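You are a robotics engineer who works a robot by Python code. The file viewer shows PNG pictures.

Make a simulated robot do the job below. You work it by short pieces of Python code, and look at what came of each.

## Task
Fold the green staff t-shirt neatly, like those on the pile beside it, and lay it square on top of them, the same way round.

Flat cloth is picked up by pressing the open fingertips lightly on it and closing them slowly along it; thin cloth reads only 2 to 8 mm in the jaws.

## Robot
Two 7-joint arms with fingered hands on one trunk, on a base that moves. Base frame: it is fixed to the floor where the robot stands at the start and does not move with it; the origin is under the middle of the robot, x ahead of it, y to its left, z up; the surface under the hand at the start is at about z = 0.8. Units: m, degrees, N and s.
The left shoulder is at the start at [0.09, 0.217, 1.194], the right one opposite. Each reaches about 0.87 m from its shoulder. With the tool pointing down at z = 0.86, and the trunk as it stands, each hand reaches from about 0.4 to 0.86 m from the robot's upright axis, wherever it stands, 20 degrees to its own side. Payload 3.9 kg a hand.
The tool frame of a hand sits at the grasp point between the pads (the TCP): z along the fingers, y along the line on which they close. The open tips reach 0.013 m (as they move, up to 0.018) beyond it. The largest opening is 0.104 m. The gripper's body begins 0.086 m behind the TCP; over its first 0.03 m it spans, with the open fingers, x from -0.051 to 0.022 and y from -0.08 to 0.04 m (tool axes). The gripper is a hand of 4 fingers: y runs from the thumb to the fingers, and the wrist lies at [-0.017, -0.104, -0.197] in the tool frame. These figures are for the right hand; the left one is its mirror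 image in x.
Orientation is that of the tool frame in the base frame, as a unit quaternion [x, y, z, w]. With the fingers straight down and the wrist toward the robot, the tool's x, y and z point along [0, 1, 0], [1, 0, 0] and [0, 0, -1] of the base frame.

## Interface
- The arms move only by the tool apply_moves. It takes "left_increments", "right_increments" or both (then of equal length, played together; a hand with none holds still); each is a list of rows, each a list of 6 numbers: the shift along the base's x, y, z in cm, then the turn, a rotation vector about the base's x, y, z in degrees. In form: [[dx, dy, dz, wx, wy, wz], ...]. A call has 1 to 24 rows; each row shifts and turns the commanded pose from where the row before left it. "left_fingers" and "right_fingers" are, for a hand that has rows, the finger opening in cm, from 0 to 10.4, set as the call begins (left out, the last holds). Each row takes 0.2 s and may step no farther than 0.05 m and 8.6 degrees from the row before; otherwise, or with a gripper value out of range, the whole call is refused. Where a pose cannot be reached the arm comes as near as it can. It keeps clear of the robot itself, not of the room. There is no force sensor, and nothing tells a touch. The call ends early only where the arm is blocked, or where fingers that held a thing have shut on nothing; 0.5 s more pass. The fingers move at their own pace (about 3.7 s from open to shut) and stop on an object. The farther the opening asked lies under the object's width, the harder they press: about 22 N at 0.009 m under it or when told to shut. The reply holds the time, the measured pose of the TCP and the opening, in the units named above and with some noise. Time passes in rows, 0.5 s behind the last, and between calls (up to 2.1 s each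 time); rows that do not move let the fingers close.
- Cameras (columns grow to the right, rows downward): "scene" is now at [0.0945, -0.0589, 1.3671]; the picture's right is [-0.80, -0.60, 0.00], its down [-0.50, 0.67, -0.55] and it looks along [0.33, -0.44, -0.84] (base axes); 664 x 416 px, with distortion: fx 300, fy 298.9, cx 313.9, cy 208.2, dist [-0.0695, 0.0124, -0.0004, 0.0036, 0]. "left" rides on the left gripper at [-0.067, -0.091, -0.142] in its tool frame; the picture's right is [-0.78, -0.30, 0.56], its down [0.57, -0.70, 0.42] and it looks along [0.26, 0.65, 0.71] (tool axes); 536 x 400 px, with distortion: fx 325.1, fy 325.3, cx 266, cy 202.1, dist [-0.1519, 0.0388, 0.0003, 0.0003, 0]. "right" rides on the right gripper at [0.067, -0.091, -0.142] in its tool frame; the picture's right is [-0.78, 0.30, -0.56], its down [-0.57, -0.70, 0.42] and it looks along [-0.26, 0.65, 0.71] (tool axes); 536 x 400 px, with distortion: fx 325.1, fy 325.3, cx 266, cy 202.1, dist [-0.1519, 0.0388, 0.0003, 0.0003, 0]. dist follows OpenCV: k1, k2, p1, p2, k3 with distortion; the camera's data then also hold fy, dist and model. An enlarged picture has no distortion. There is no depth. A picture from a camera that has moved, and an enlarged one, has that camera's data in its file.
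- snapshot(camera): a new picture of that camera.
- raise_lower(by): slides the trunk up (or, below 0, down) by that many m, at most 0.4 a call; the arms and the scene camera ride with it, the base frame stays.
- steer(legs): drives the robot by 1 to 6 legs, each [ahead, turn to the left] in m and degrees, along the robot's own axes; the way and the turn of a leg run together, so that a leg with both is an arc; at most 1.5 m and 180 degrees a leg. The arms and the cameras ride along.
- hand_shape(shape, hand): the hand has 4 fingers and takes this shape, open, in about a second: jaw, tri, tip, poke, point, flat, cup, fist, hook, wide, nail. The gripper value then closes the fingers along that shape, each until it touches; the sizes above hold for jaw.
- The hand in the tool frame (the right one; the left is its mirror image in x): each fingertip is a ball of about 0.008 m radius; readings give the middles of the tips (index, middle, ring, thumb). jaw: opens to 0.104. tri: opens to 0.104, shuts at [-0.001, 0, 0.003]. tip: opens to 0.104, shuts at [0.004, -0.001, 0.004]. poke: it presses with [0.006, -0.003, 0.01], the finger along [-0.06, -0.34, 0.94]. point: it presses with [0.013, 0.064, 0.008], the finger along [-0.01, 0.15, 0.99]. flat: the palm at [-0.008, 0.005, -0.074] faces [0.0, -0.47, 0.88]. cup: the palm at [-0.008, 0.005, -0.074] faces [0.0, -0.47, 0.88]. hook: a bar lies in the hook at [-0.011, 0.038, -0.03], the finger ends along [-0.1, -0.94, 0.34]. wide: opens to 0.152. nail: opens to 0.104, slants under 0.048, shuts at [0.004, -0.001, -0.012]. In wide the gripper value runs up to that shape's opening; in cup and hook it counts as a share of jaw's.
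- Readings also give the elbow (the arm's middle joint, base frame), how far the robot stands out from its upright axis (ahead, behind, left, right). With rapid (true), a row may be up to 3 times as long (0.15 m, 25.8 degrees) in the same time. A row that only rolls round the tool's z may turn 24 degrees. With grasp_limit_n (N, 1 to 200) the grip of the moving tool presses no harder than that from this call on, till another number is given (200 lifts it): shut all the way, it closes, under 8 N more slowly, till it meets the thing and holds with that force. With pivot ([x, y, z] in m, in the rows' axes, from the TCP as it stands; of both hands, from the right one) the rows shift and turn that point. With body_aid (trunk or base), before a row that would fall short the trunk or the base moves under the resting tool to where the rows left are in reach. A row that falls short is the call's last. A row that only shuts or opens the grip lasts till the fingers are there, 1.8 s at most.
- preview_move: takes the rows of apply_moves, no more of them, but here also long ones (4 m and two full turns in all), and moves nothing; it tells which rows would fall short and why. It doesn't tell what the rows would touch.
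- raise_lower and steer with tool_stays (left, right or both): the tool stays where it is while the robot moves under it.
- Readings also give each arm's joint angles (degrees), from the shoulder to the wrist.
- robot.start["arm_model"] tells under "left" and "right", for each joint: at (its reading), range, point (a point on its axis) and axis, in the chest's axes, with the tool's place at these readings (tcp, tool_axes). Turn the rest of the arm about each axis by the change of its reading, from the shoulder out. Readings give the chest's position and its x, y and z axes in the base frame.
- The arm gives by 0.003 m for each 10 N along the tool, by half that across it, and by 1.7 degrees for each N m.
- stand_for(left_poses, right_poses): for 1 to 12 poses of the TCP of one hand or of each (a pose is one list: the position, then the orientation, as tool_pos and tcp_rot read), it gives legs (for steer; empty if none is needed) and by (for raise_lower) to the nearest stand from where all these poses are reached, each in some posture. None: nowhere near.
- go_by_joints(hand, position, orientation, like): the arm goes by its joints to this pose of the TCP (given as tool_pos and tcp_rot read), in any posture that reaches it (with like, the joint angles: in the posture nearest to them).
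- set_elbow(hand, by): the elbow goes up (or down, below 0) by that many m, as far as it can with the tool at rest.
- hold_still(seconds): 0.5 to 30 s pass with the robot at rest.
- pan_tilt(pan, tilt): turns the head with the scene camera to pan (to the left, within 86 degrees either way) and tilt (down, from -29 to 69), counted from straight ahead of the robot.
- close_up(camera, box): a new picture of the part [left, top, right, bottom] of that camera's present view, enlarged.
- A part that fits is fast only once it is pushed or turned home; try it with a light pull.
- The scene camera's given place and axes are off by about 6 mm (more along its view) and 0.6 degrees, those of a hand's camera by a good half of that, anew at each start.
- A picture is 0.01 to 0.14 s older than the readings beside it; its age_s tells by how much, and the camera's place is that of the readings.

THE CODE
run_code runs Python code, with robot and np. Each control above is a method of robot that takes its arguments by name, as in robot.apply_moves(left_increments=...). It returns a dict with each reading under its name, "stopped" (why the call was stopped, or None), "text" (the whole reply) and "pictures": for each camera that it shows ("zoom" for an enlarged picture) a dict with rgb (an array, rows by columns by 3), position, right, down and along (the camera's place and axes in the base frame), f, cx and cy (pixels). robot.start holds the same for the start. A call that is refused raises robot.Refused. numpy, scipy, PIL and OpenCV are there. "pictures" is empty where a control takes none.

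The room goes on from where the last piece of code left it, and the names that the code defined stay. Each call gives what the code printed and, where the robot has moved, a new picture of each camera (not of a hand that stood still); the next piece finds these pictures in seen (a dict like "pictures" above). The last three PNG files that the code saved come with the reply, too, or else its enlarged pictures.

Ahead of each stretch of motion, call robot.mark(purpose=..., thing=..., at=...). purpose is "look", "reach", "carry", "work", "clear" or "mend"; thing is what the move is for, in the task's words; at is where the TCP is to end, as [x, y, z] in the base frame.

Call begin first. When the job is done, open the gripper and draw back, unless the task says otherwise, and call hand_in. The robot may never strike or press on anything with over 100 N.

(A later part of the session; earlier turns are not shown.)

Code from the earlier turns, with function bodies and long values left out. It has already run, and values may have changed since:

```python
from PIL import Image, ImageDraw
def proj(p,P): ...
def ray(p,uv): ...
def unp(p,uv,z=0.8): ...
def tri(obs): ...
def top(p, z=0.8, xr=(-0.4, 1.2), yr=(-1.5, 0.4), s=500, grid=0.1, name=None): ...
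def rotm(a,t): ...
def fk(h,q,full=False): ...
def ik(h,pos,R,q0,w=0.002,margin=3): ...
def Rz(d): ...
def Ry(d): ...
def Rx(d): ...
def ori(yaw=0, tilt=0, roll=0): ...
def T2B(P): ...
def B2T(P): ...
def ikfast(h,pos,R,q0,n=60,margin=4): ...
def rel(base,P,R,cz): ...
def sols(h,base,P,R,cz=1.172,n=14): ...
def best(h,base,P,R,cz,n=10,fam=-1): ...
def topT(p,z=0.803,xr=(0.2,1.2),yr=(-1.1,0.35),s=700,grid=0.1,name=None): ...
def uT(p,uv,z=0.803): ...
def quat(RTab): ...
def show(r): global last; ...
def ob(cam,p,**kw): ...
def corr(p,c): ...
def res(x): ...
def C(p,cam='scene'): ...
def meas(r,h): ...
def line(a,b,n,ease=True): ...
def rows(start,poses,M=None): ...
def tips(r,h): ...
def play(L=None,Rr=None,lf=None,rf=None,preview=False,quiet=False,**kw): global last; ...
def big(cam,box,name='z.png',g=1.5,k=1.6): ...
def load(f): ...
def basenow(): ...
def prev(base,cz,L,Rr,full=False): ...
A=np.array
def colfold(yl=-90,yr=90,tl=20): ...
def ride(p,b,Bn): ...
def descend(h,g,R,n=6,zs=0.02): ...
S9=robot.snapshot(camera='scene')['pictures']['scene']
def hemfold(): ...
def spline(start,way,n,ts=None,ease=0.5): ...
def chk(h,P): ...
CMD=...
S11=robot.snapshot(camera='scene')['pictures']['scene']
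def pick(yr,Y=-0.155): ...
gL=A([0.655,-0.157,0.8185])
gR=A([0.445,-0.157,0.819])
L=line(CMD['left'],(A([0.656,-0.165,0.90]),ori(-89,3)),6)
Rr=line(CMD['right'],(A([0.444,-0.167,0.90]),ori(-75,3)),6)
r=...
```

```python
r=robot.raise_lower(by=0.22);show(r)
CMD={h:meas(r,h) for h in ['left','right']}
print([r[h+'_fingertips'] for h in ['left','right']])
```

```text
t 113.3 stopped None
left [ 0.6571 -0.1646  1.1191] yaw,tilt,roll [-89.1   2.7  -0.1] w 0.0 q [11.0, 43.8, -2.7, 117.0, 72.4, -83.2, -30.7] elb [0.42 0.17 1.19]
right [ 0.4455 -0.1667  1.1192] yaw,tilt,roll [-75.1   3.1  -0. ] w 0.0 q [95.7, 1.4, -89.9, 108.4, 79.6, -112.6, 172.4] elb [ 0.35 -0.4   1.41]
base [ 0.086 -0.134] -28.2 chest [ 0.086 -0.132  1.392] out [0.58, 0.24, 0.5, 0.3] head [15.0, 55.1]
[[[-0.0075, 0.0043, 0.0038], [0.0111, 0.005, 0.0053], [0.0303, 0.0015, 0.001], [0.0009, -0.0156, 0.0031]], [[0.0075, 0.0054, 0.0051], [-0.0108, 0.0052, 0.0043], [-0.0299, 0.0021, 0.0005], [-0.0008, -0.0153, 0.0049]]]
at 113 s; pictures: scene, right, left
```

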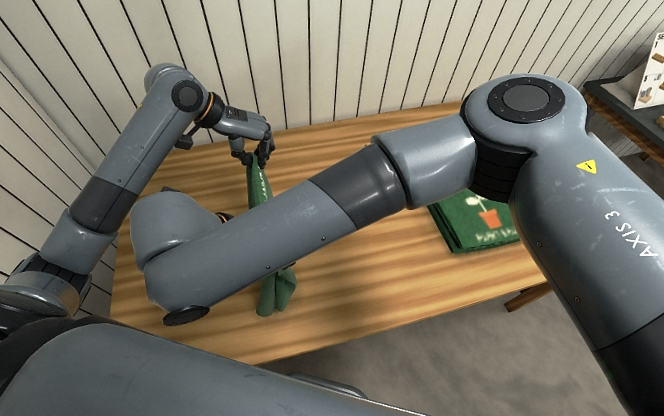

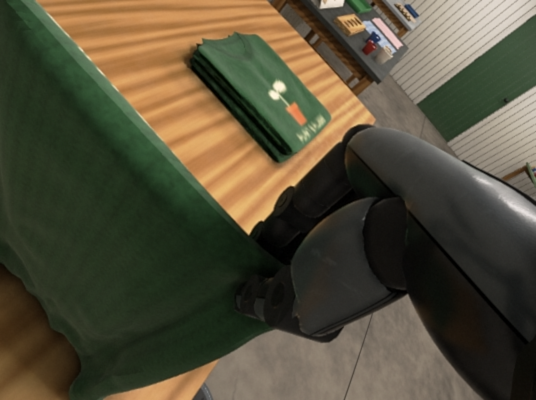

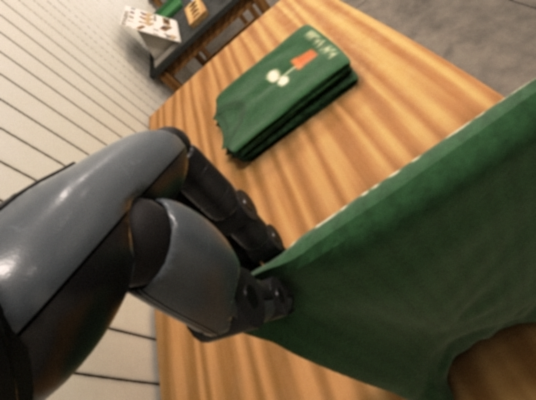

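```python
big('scene',[225,240,335,330],'z1.png',1.6,1.4);big('right',[0,200,260,400],'z2.png',2.0,1.4);big('left',[300,260,536,400],'z3.png',2.0,1.4);
W=np.linalg.norm(CMD['left'][0]-CMD['right'][0]);print('W',W)
def pair(c,yaw,tilt,dl=0,dr=12,w=None):
    w=W if w is None else w;e=Rz(yaw)@A([0,1,0.])
    return (A(c)+e*w/2,ori(yaw+dl,tilt)),(A(c)-e*w/2,ori(yaw+dr,tilt))
def pairs(seq):
    P=[pair(*s) for s in seq];return [p[0] for p in P],[p[1] for p in P]
b,cz=basenow()
front=A([b[0],b[1],0])+Rz(b[2])@A([0.58,0,0])+[0,0,1.25]
seq=[([0.56,-0.2,1.19],-85,10),([0.58,-0.3,1.24],-60,25),(front,b[2],35)]
print(front,prev(b,cz,*pairs(seq)))
for base in [(0.0,-0.68,-10),(-0.04,-0.72,-5),(0.02,-0.62,-15),(0.03,-0.78,0)]:
    f=A([base[0],base[1],0])+Rz(base[2])@A([0.58,0,0])+[0,0,1.25]
    pre=[(ride(s[0],b,base),s[1]-b[2]+base[2],s[2]) for s in seq]
    s2=pre+[([0.82,-0.79,1.23],0,35),([0.81,-0.79,1.15],0,35),([0.64,-0.79,1.02],0,40),([0.47,-0.79,0.875],0,45),([0.40,-0.79,0.93],0,30)]
    print(base,prev(base,cz,*pairs(s2))[:500])
```

```text
W 0.211643166674476
[ 0.59763964 -0.40575435  1.25      ] every row is in reach
(0.0, -0.68, -10) every row is in reach
(-0.04, -0.72, -5) every row is in reach
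(0.02, -0.62, -15) every row is in reach
(0.03, -0.78, 0) every row is in reach
at 115 s; pictures: scene, z1.png, z2.png, z3.png
```

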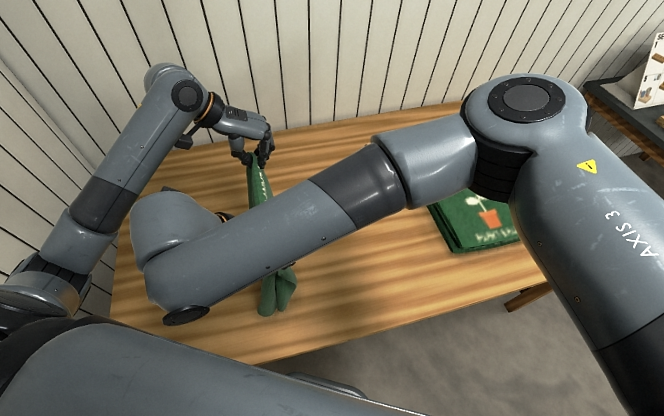

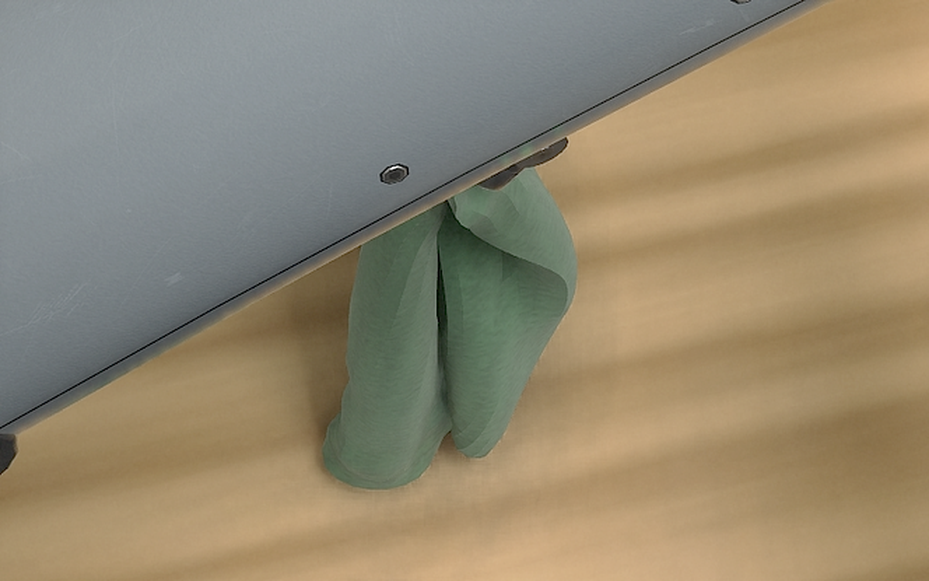

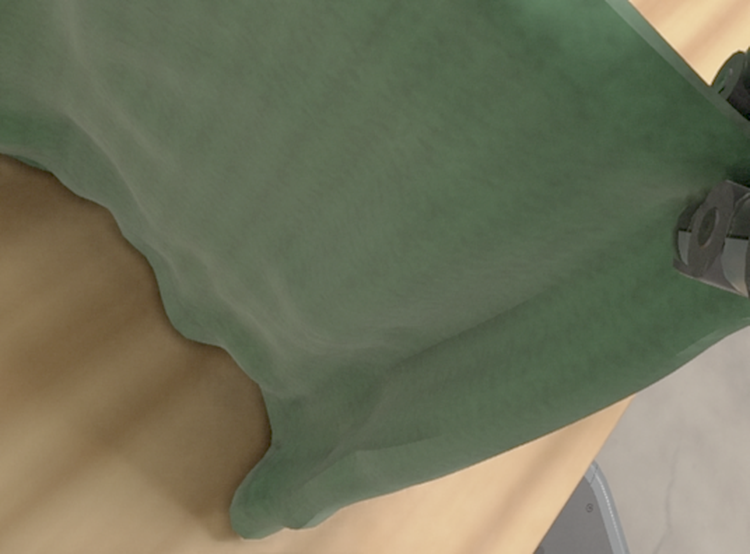

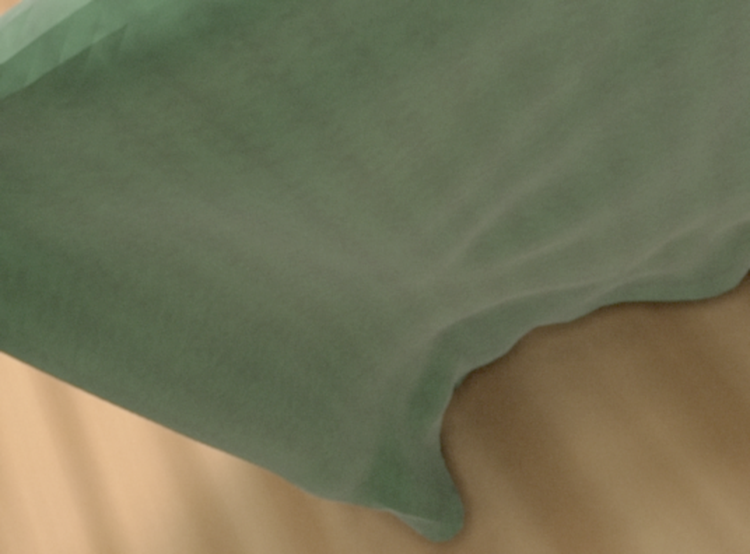

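```python
def pairpath(c0,seq,n,ts=None,ease=0.6):
    from scipy.interpolate import PchipInterpolator
    V=A([np.r_[s[0],s[1],s[2]] for s in [c0]+seq],float)
    if ts is None:
        d=np.linalg.norm(np.diff(V[:,:3],axis=0),axis=1)+0.002*np.abs(np.diff(V[:,3]));ts=np.r_[0,np.cumsum(d)]/d.sum()
    cp=PchipInterpolator(ts,V);s=np.arange(1,n+1)/n;s=np.clip((1-ease)*s+ease*(3*s*s-2*s**3),0,ts[-1])
    return [(v[:3],v[3],v[4]) for v in cp(s)]
def pairnow():
    l,r_=CMD['left'][0],CMD['right'][0];d=l-r_
    return (l+r_)/2,np.degrees(np.arctan2(-d[0],d[1]))
c,yw=pairnow();print(c,yw)
P=pairpath((c,yw,3),[([0.555,-0.19,1.19],-86,10),([0.575,-0.29,1.24],-62,24),(front,b[2],35)],24)
L,Rr=pairs([(p,y,t,0,14) for p,y,t in P]);print(chk('left',L),chk('right',Rr))
r=play(L,Rr,preview=True)
if 'every row' in r['text']:
    robot.mark(purpose='carry',thing='folded green staff t-shirt to the pile',at=T2B([0.82,-0.685,1.2]).tolist())
    r=play(L,Rr)
    r=robot.pan_tilt(pan=0,tilt=50);show(r)
```

```text
[ 0.55131967 -0.16564827  1.11915   ] -89.43877335387255
(np.float64(1.4), np.float64(4.6)) (np.float64(2.5), np.float64(4.6))
every row is in reach
left fingertips at the last pose, as now bent (base frame): [[0.473, -0.547, 1.25], [0.488, -0.537, 1.25], [0.499, -0.521, 1.25], [0.469, -0.529, 1.239]]
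right fingertips at the last pose, as now bent (base frame): [[0.321, -0.671, 1.25], [0.309, -0.685, 1.251], [0.294, -0.698, 1.251], [0.302, -0.666, 1.239]]
t 120.6 stopped None
left [ 0.647  -0.3127  1.2511] yaw,tilt,roll [-28.2  35.4   0.1] w 0.0 q [14.1, 14.2, -29.8, 126.7, -23.1, -72.0, 37.4] elb [0.37 0.03 1.12]
right [ 0.5467 -0.4997  1.2509] yaw,tilt,roll [-14.   34.7  -0.1] w 0.0 q [103.6, 79.5, -124.2, 131.6, -10.5, -48.4, 122.9] elb [ 0.09 -0.64  1.51]
base [ 0.086 -0.134] -28.2 chest [ 0.086 -0.132  1.392] out [0.61, 0.24, 0.35, 0.52] head [15.0, 55.1]
   left err mm [-0.6 -0.2  1.1] w 0.0 tips [[4.3, 3.8], [5.0, 5.3], [1.4, 1.5], [-16.2, 3.5]] low z [1.2425 1.2417 1.2427 1.2309]
   right err mm [-1.  -0.7  0.9] w 0.0 tips [[5.4, 5.1], [5.2, 4.3], [2.1, 0.5], [-14.4, 3.0]] low z [1.2418 1.2423 1.2437 1.2322]
t 121.8 stopped None
left [ 0.6472 -0.3128  1.2511] yaw,tilt,roll [-28.2  35.4   0.1] w 0.0 q [14.0, 14.2, -29.7, 126.7, -23.0, -71.9, 37.3] elb [0.36 0.03 1.12]
right [ 0.5467 -0.4995  1.251 ] yaw,tilt,roll [-14.   34.8   0. ] w 0.0 q [103.7, 79.4, -124.2, 131.6, -10.4, -48.5, 123.0] elb [ 0.09 -0.64  1.51]
base [ 0.086 -0.134] -28.2 chest [ 0.086 -0.132  1.392] out [0.61, 0.24, 0.35, 0.52] head [0.0, 49.9]
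at 122 s; pictures: scene, right, left
```

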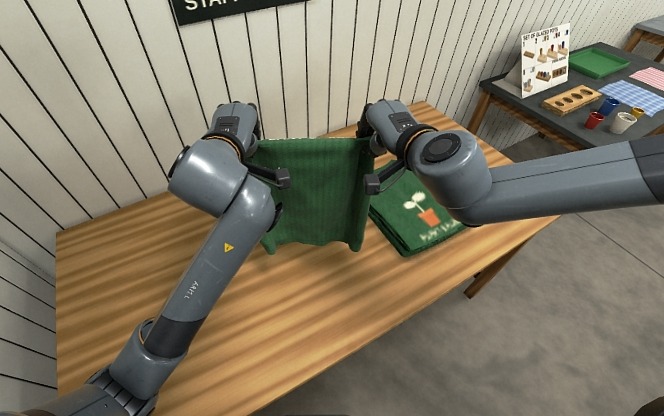

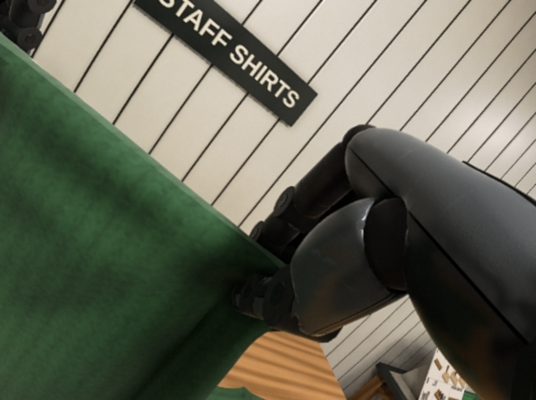

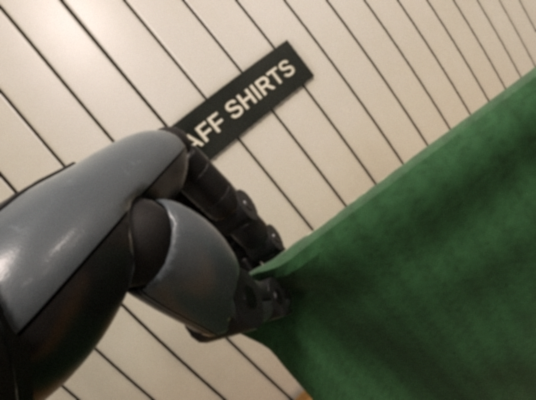

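```python
zh=big('scene',[245,130,395,265],'z1.png',1.6,2.0)
def onplane(p,uv,P0,n):
    d=ray(p,uv);t=((T2B(P0)-p['position'])@T2B(n))/(d@T2B(n));return B2T(p['position']+d*t[:,None])
c,yw=pairnow();nrm=Rz(yw)@A([1.,0,0])
Q=onplane(C(seen['scene']),[(268,254),(356,252),(312,245),(261,240),(366,210),(312,139)],c,nrm)
print(((Q-c)@Rz(yw)).round(3))
```

```text
[[ 0.     0.126 -0.405]
 [ 0.    -0.128 -0.403]
 [ 0.    -0.002 -0.361]
 [ 0.     0.136 -0.331]
 [ 0.    -0.132 -0.21 ]
 [ 0.    -0.006  0.002]]
at 122 s; pictures: z1.png
```

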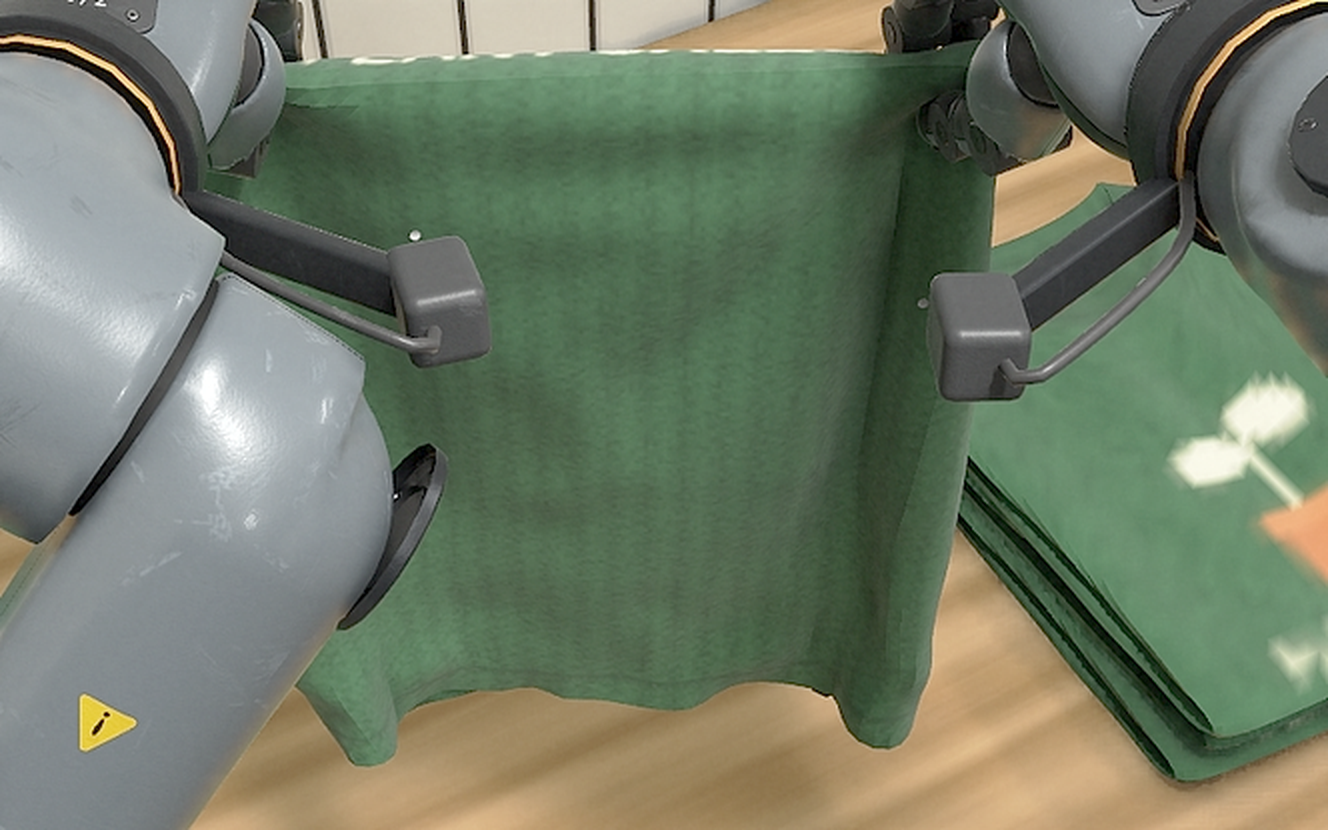

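```python
r=robot.steer(legs=[[0,-70.1],[0.594,0],[0,93.3]]);show(r)
CMD={h:meas(r,h) for h in ['left','right']}
print(pairnow(),[r[h+'_fingertips'] for h in ['left','right']])
```

```text
t 133.2 stopped None
left [ 0.5581 -0.6983  1.2511] yaw,tilt,roll [-9.1 35.3 -0. ] w 0.0 q [14.1, 14.1, -29.7, 126.8, -22.9, -72.1, 37.2] elb [ 0.18 -0.47  1.12]
right [ 0.5256 -0.9086  1.2509] yaw,tilt,roll [ 5.4 34.7 -0.1] w 0.0 q [103.2, 79.7, -123.8, 131.6, -10.6, -48.5, 122.7] elb [ 0.14 -1.19  1.51]
base [-0.035 -0.713] -9.0 chest [-0.031 -0.714  1.392] out [0.61, 0.24, 0.35, 0.52] head [-0.1, 49.9]
(array([ 0.54184024, -0.80345815,  1.251     ]), np.float64(-8.791630351071268)) [[[-0.0067, 0.0029, 0.0043], [0.0111, 0.005, 0.0053], [0.0304, 0.0016, 0.0015], [0.0025, -0.0162, 0.0035]], [[0.0075, 0.0054, 0.0051], [-0.0108, 0.0052, 0.0043], [-0.0289, 0.0006, 0.0015], [0.0013, -0.0144, 0.003]]]
at 133 s; pictures: scene, right, left
```

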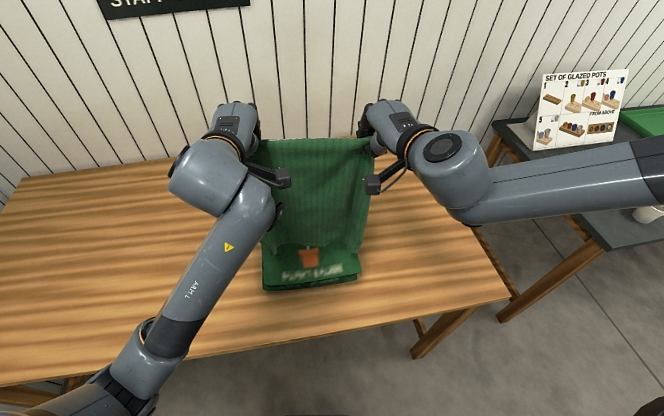

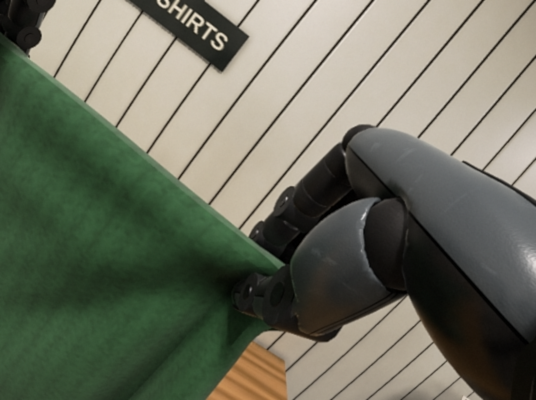

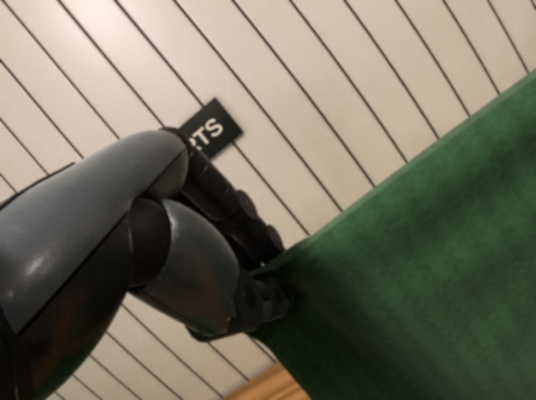

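```python
S15=robot.snapshot(camera='scene')['pictures']['scene']
zh2=big('scene',[245,130,395,300],'z1.png',1.6,2.0)
kw=dict(z=0.85,xr=(0.40,0.86),yr=(-1.0,-0.6),s=1200,grid=0.02)
im=np.hstack([topT(C(S9),**kw),topT(C(S11),**kw),topT(C(zh2),**kw)])
Image.fromarray(np.clip(255*(im/255.)**0.7,0,255).astype(np.uint8)).save('top2.png')
```

```text
at 135 s; pictures: z1.png, top2.png
```

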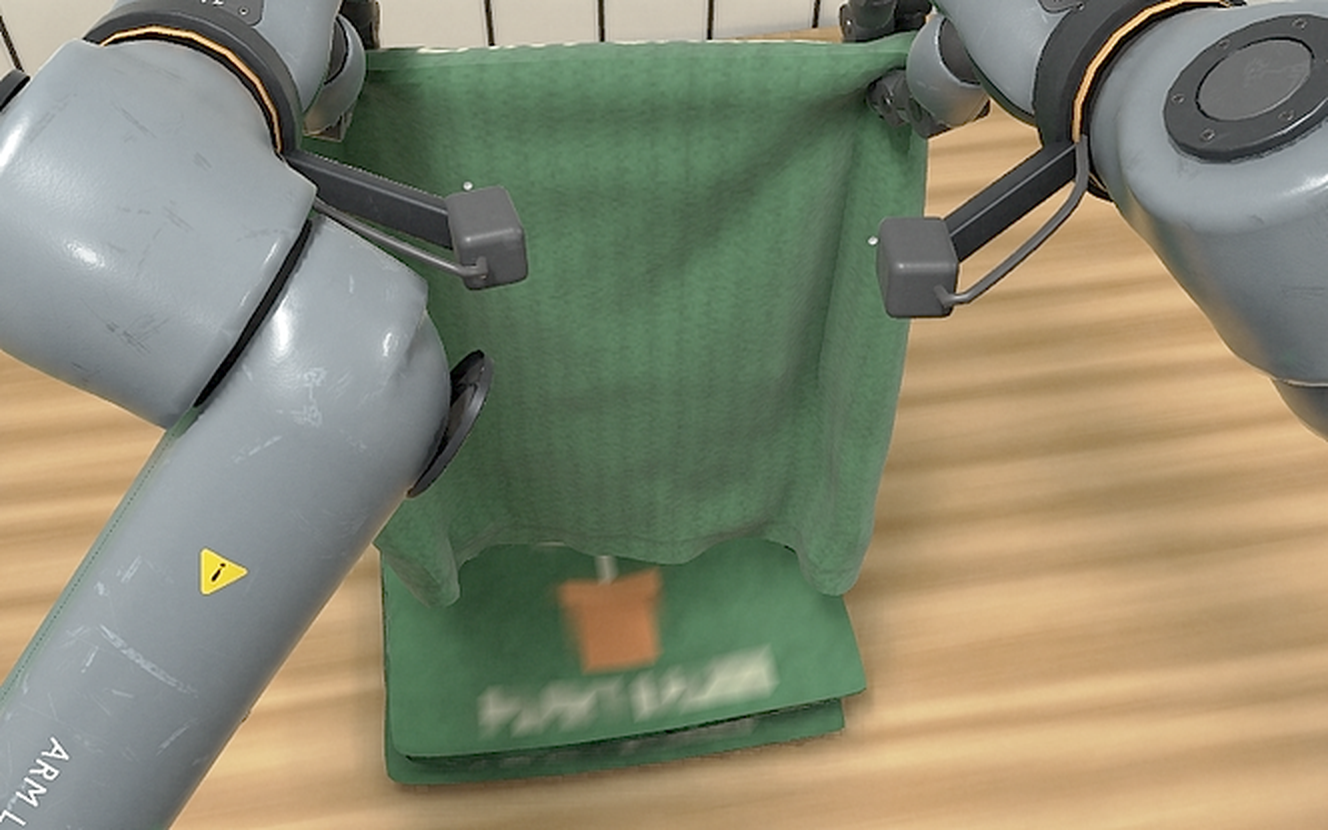

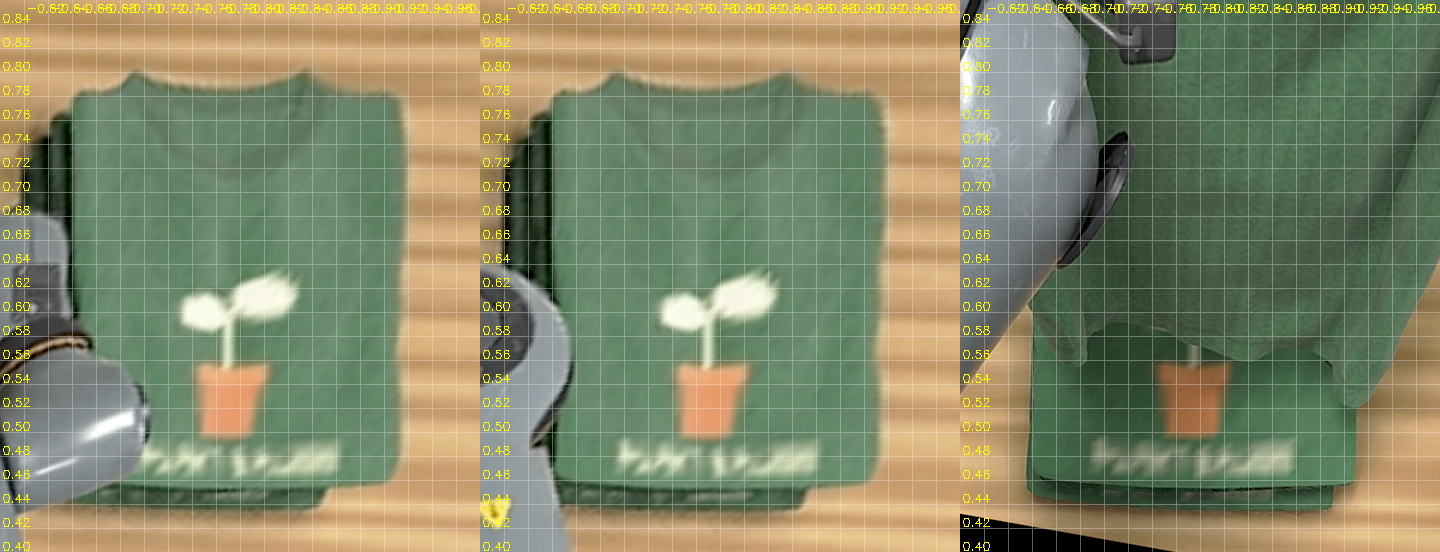

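```python
c,yw=pairnow()
P1=pairpath((c,yw,35),[([0.74,-0.797,1.245],-2,35),([0.83,-0.795,1.215],0,35),([0.835,-0.795,1.17],0,35)],18)
P2=pairpath(P1[-1],[([0.77,-0.795,1.135],0,37),([0.665,-0.795,1.035],0,40)],12,ease=0.4)
P3=pairpath(P2[-1],[([0.56,-0.795,0.935],0,43),([0.505,-0.795,0.89],0,45)],12,ease=0.4)
mk=lambda P:pairs([(p,y,t,0,14) for p,y,t in P])
r=play(*mk(P1[1::2]+P2[1::2]+P3[1::2]),preview=True)
if 'every row' in r['text']:
    robot.mark(purpose='carry',thing='folded green staff t-shirt: lay it on the pile',at=T2B([0.48,-0.69,0.885]).tolist())
    r=play(*mk(P1))
    big('scene',[255,90,395,240],'z1.png',1.6,2.0)
```

```text
every row is in reach
left fingertips at the last pose, as now bent (base frame): [[0.2, -0.84, 0.889], [0.209, -0.824, 0.89], [0.211, -0.804, 0.89], [0.191, -0.825, 0.877]]
right fingertips at the last pose, as now bent (base frame): [[0.125, -1.02, 0.891], [0.121, -1.038, 0.891], [0.113, -1.055, 0.89], [0.109, -1.023, 0.878]]
t 141.5 stopped None
left [ 0.8344 -0.6898  1.1714] yaw,tilt,roll [ 0.2 35.1 -0.2] w 0.0 q [49.6, 12.8, -24.6, 51.8, -24.7, -38.4, 61.4] elb [ 0.32 -0.53  1.23]
right [ 0.8349 -0.9015  1.1704] yaw,tilt,roll [14.1 35.1 -0.4] w 0.0 q [74.6, 12.4, -88.3, 13.6, 17.1, 8.5, 80.5] elb [ 0.3  -0.96  1.32]
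base [-0.035 -0.713] -9.0 chest [-0.031 -0.714  1.393] out [0.91, 0.24, 0.32, 0.29] head [-0.1, 49.9]
   left err mm [-0.6 -0.7  1.4] w 0.0 tips [[2.9, 4.3], [5.0, 5.3], [1.6, 1.5], [-16.2, 3.5]] low z [1.1616 1.1619 1.163  1.1512]
   right err mm [-0.1 -0.7  0.4] w 0.0 tips [[5.4, 5.1], [5.2, 4.3], [0.6, 1.5], [-14.4, 3.0]] low z [1.1613 1.1619 1.1617 1.1517]
at 142 s; pictures: scene, right, left, z1.png
```

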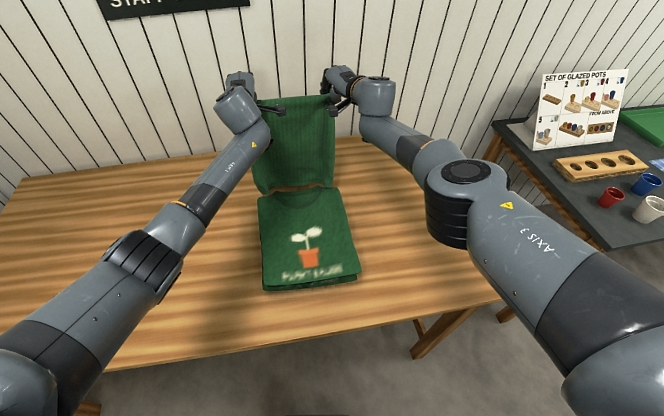

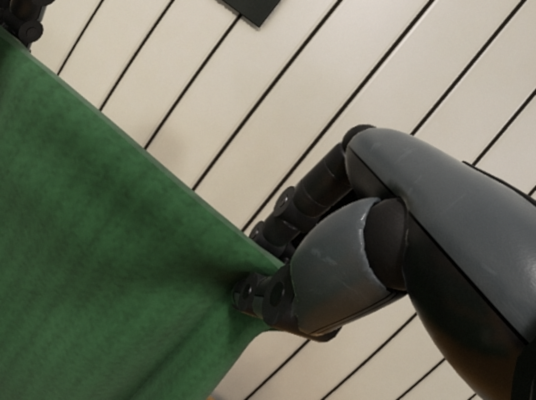

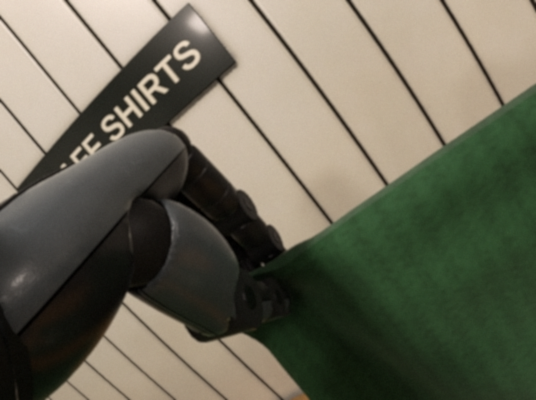

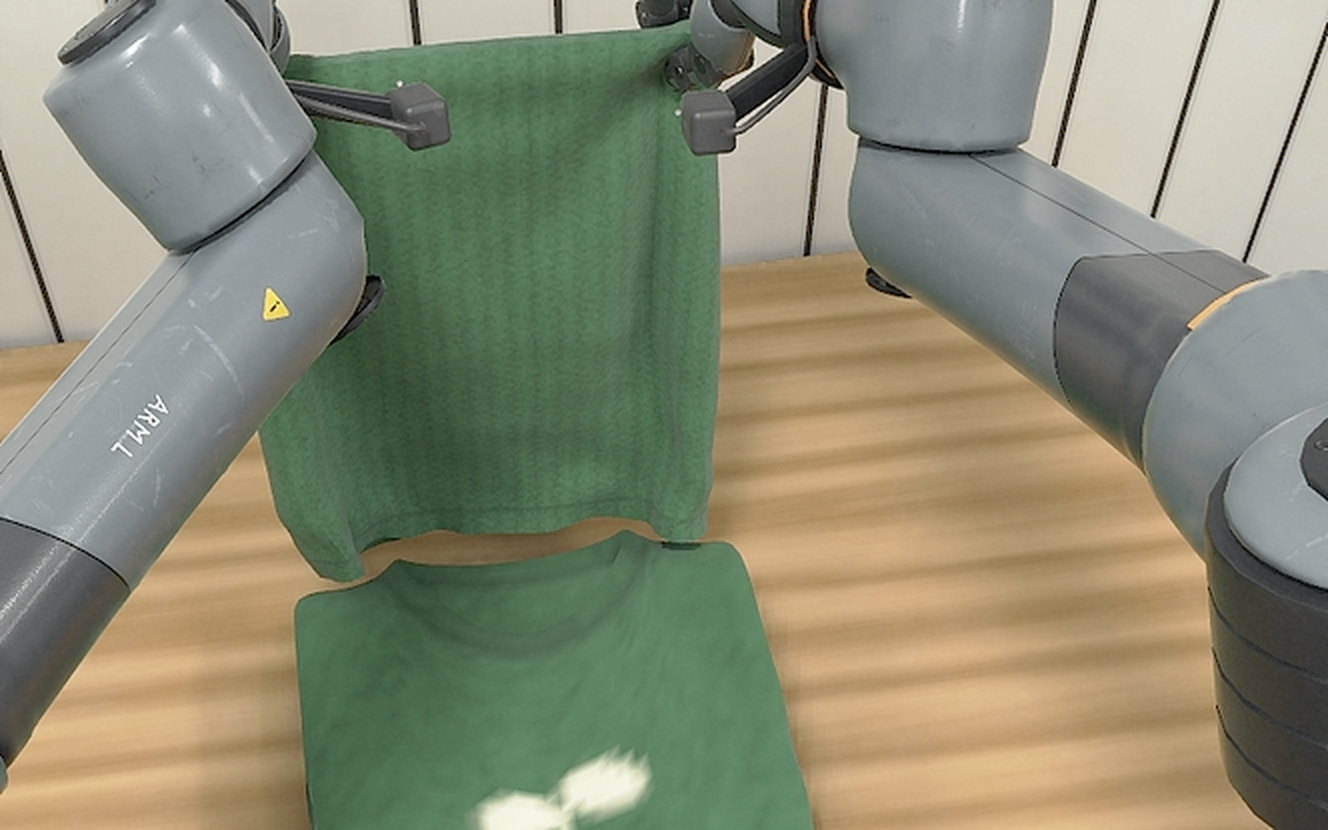

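```python
P2=pairpath(P1[-1],[([0.77,-0.798,1.14],0,37),([0.665,-0.799,1.04],0,40)],14,ease=0.4)
r=play(*mk(P2))
big('scene',[245,130,385,250],'z1.png',1.6,2.0);
```

```text
t 146.3 stopped None
left [ 0.6641 -0.6937  1.0409] yaw,tilt,roll [ 0.3 39.7 -0.1] w 0.0 q [14.4, 12.5, -30.6, 79.6, -56.8, -40.6, 81.5] elb [ 0.18 -0.48  1.12]
right [ 0.6641 -0.9041  1.0409] yaw,tilt,roll [13.9 40.  -0.1] w 0.0 q [23.8, 23.0, -35.7, 71.7, -33.9, -7.3, 68.3] elb [ 0.13 -1.05  1.15]
base [-0.035 -0.713] -9.0 chest [-0.031 -0.713  1.392] out [0.74, 0.24, 0.34, 0.39] head [-0.1, 49.9]
   left err mm [-0.9 -0.5  0.9] w 0.0 tips [[2.9, 4.3], [5.0, 5.3], [1.6, 1.5], [-16.2, 3.5]] low z [1.0315 1.032  1.0327 1.0198]
   right err mm [-0.9  0.7  0.9] w 0.0 tips [[5.4, 5.1], [5.2, 4.3], [0.6, 1.5], [-14.4, 3.0]] low z [1.0325 1.033  1.0322 1.0213]
at 146 s; pictures: scene, right, left, z1.png
```

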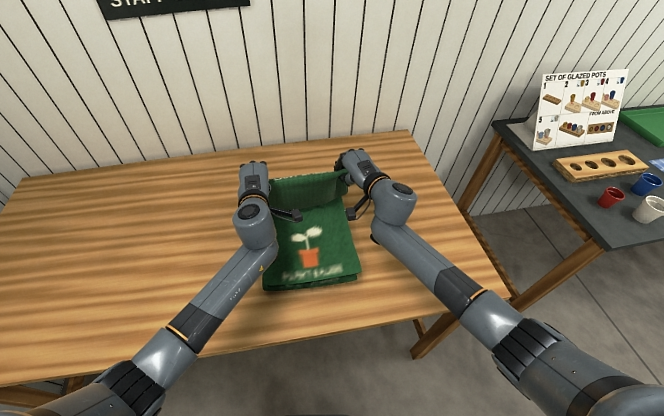

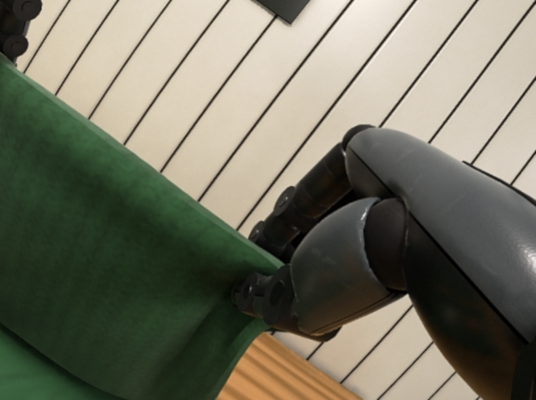

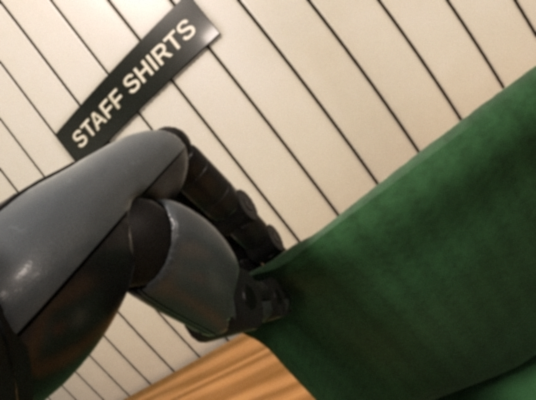

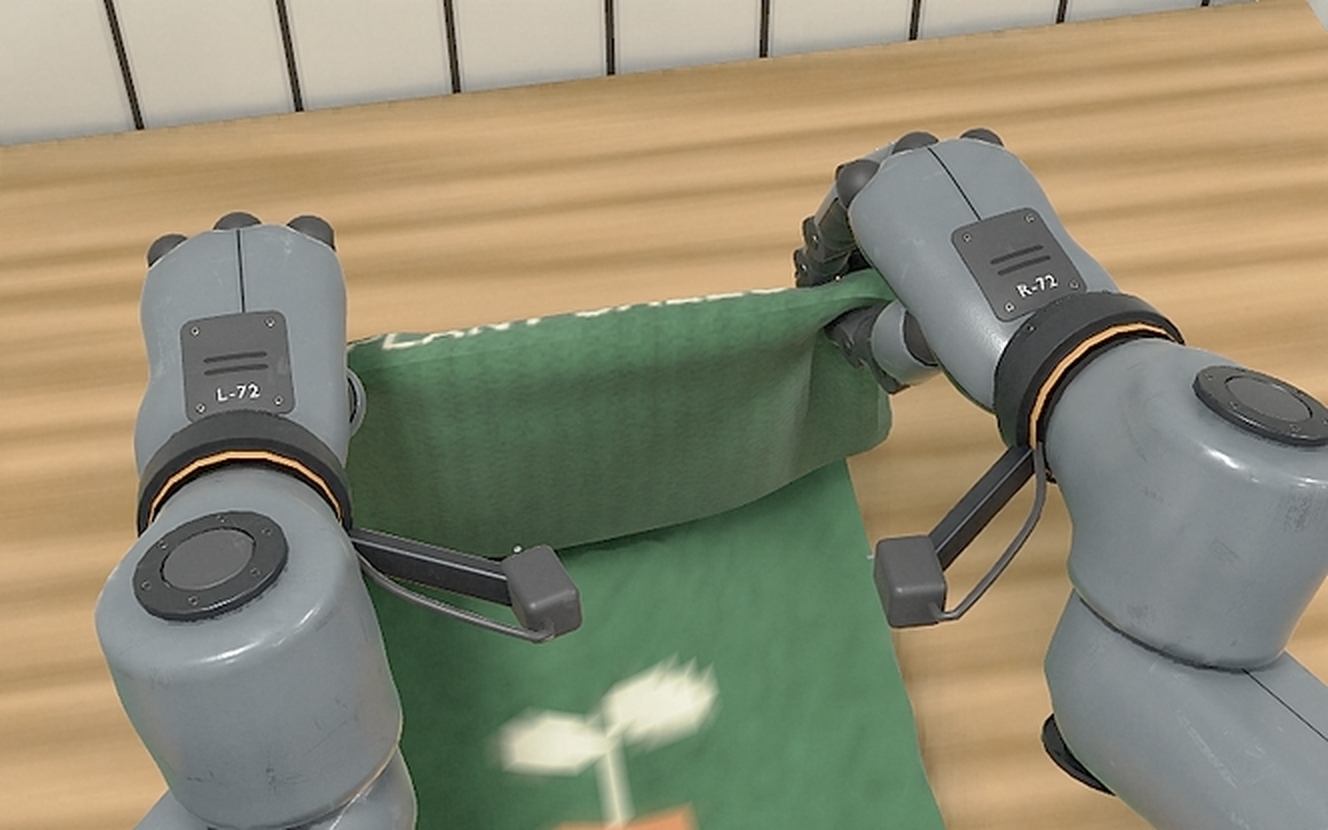

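```python
P3=pairpath(P2[-1],[([0.565,-0.797,0.945],0,43),([0.50,-0.796,0.893],0,45)],14,ease=0.5)
r=play(*mk(P3))
zz=big('scene',[235,165,385,300],'z1.png',1.6,2.0)
im=topT(C(zz),z=0.868,xr=(0.40,0.88),yr=(-1.0,-0.6),s=1600,grid=0.02)
Image.fromarray(np.clip(255*(im/255.)**0.7,0,255).astype(np.uint8)).save('top2.png')
```

```text
t 151.1 stopped None
left [ 0.4994 -0.6903  0.8942] yaw,tilt,roll [ 0.1 45.2 -0. ] w 0.0 q [-2.3, 18.0, -45.3, 72.5, -94.0, -51.0, 124.5] elb [ 0.09 -0.44  1.11]
right [ 0.5002 -0.9012  0.8935] yaw,tilt,roll [13.7 45.   0.1] w 0.0 q [-9.1, -1.0, -12.9, 72.6, -36.6, 21.0, 30.3] elb [-0.01 -0.93  1.1 ]
base [-0.035 -0.713] -9.0 chest [-0.031 -0.713  1.392] out [0.58, 0.24, 0.37, 0.28] head [-0.1, 49.9]
   left err mm [-0.6 -0.1  1.2] w 0.0 tips [[2.9, 4.3], [5.0, 5.3], [1.3, 1.7], [-16.2, 3.5]] low z [0.8852 0.886  0.8859 0.8722]
   right err mm [0.2 0.6 0.5] w 0.0 tips [[5.4, 5.1], [5.2, 4.3], [0.6, 1.5], [-14.4, 3.0]] low z [0.8857 0.8861 0.8848 0.8732]
at 151 s; pictures: scene, right, left, z1.png, top2.png
```

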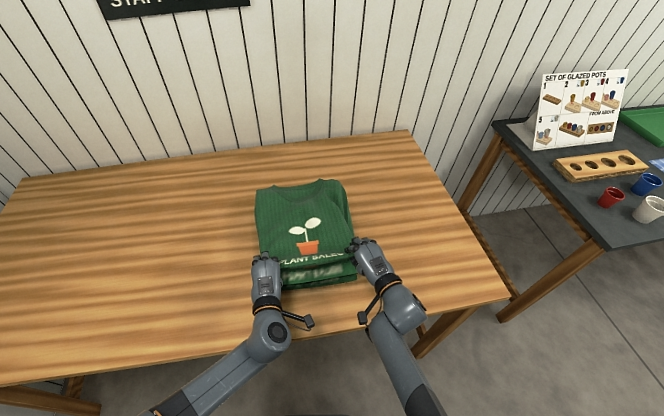

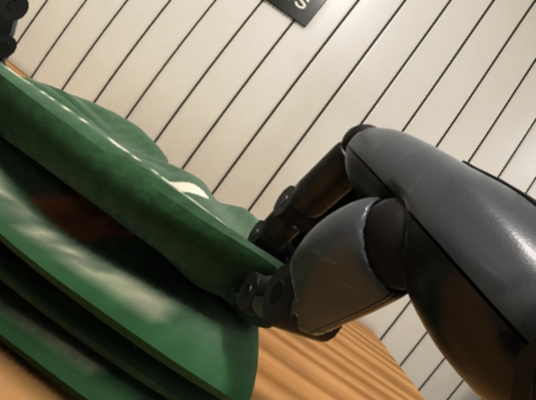

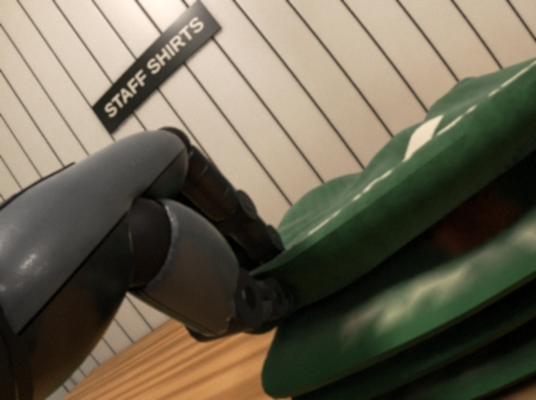

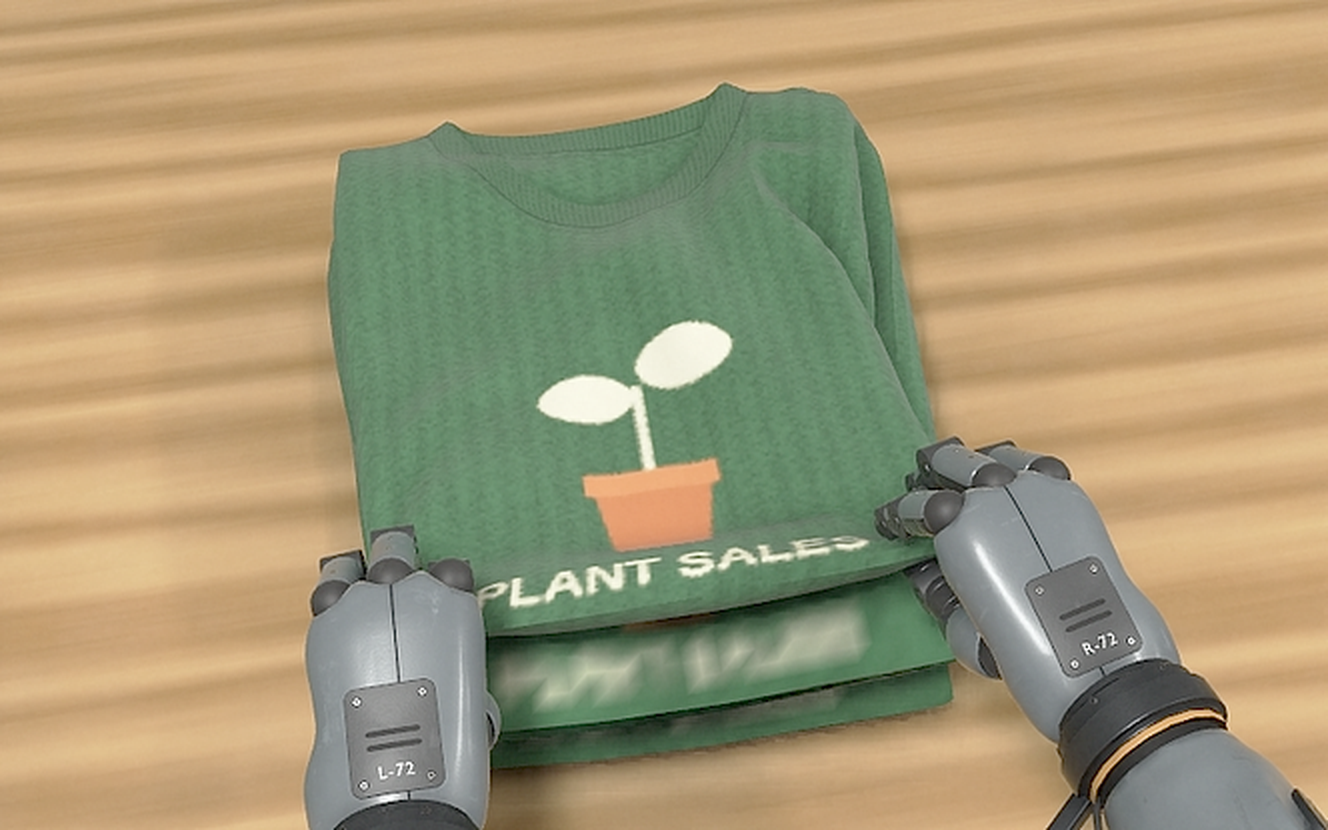

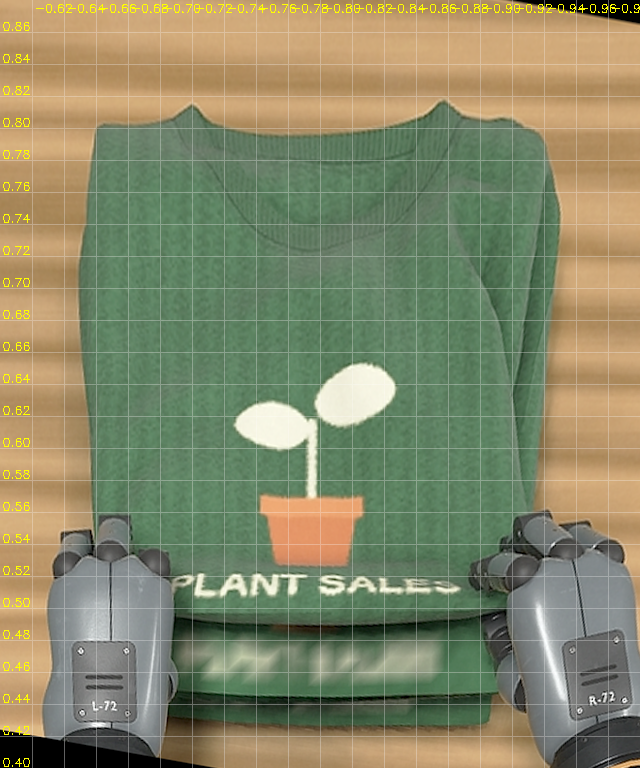

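```python
P4=pairpath(P3[-1],[([0.478,-0.796,0.884],0,45)],4,ease=0.5)
L,Rr=pairs([(p,y,t,0,14,W+0.001*(i+1)) for i,(p,y,t) in enumerate(P4)])
r=play(L,Rr)
zz=big('scene',[235,165,385,300],'z1.png',1.6,2.0)
im=topT(C(zz),z=0.868,xr=(0.40,0.88),yr=(-1.0,-0.6),s=1600,grid=0.02)
Image.fromarray(np.clip(255*(im/255.)**0.7,0,255).astype(np.uint8)).save('top2.png')
```

```text
t 154.6 stopped None
left [ 0.4776 -0.6883  0.8858] yaw,tilt,roll [ 0.1 45.2  0. ] w 0.0 q [-4.4, 18.7, -46.7, 73.1, -95.6, -52.9, 126.0] elb [ 0.08 -0.43  1.11]
right [ 0.478  -0.9033  0.8846] yaw,tilt,roll [13.7 45.   0.1] w 0.0 q [-12.4, -0.9, -12.9, 73.8, -36.5, 23.0, 29.2] elb [-0.03 -0.93  1.1 ]
base [-0.034 -0.713] -9.0 chest [-0.031 -0.713  1.392] out [0.56, 0.24, 0.38, 0.28] head [-0.1, 49.9]
   left err mm [-0.4 -0.1  1.8] w 0.0 tips [[2.9, 4.3], [5.0, 5.3], [1.3, 1.7], [-16.2, 3.5]] low z [0.8768 0.8776 0.8775 0.8638]
   right err mm [0.  0.5 0.6] w 0.0 tips [[5.4, 5.1], [5.2, 4.3], [0.6, 1.5], [-14.4, 3.0]] low z [0.8768 0.8772 0.8759 0.8643]
at 155 s; pictures: scene, right, left, z1.png, top2.png
```

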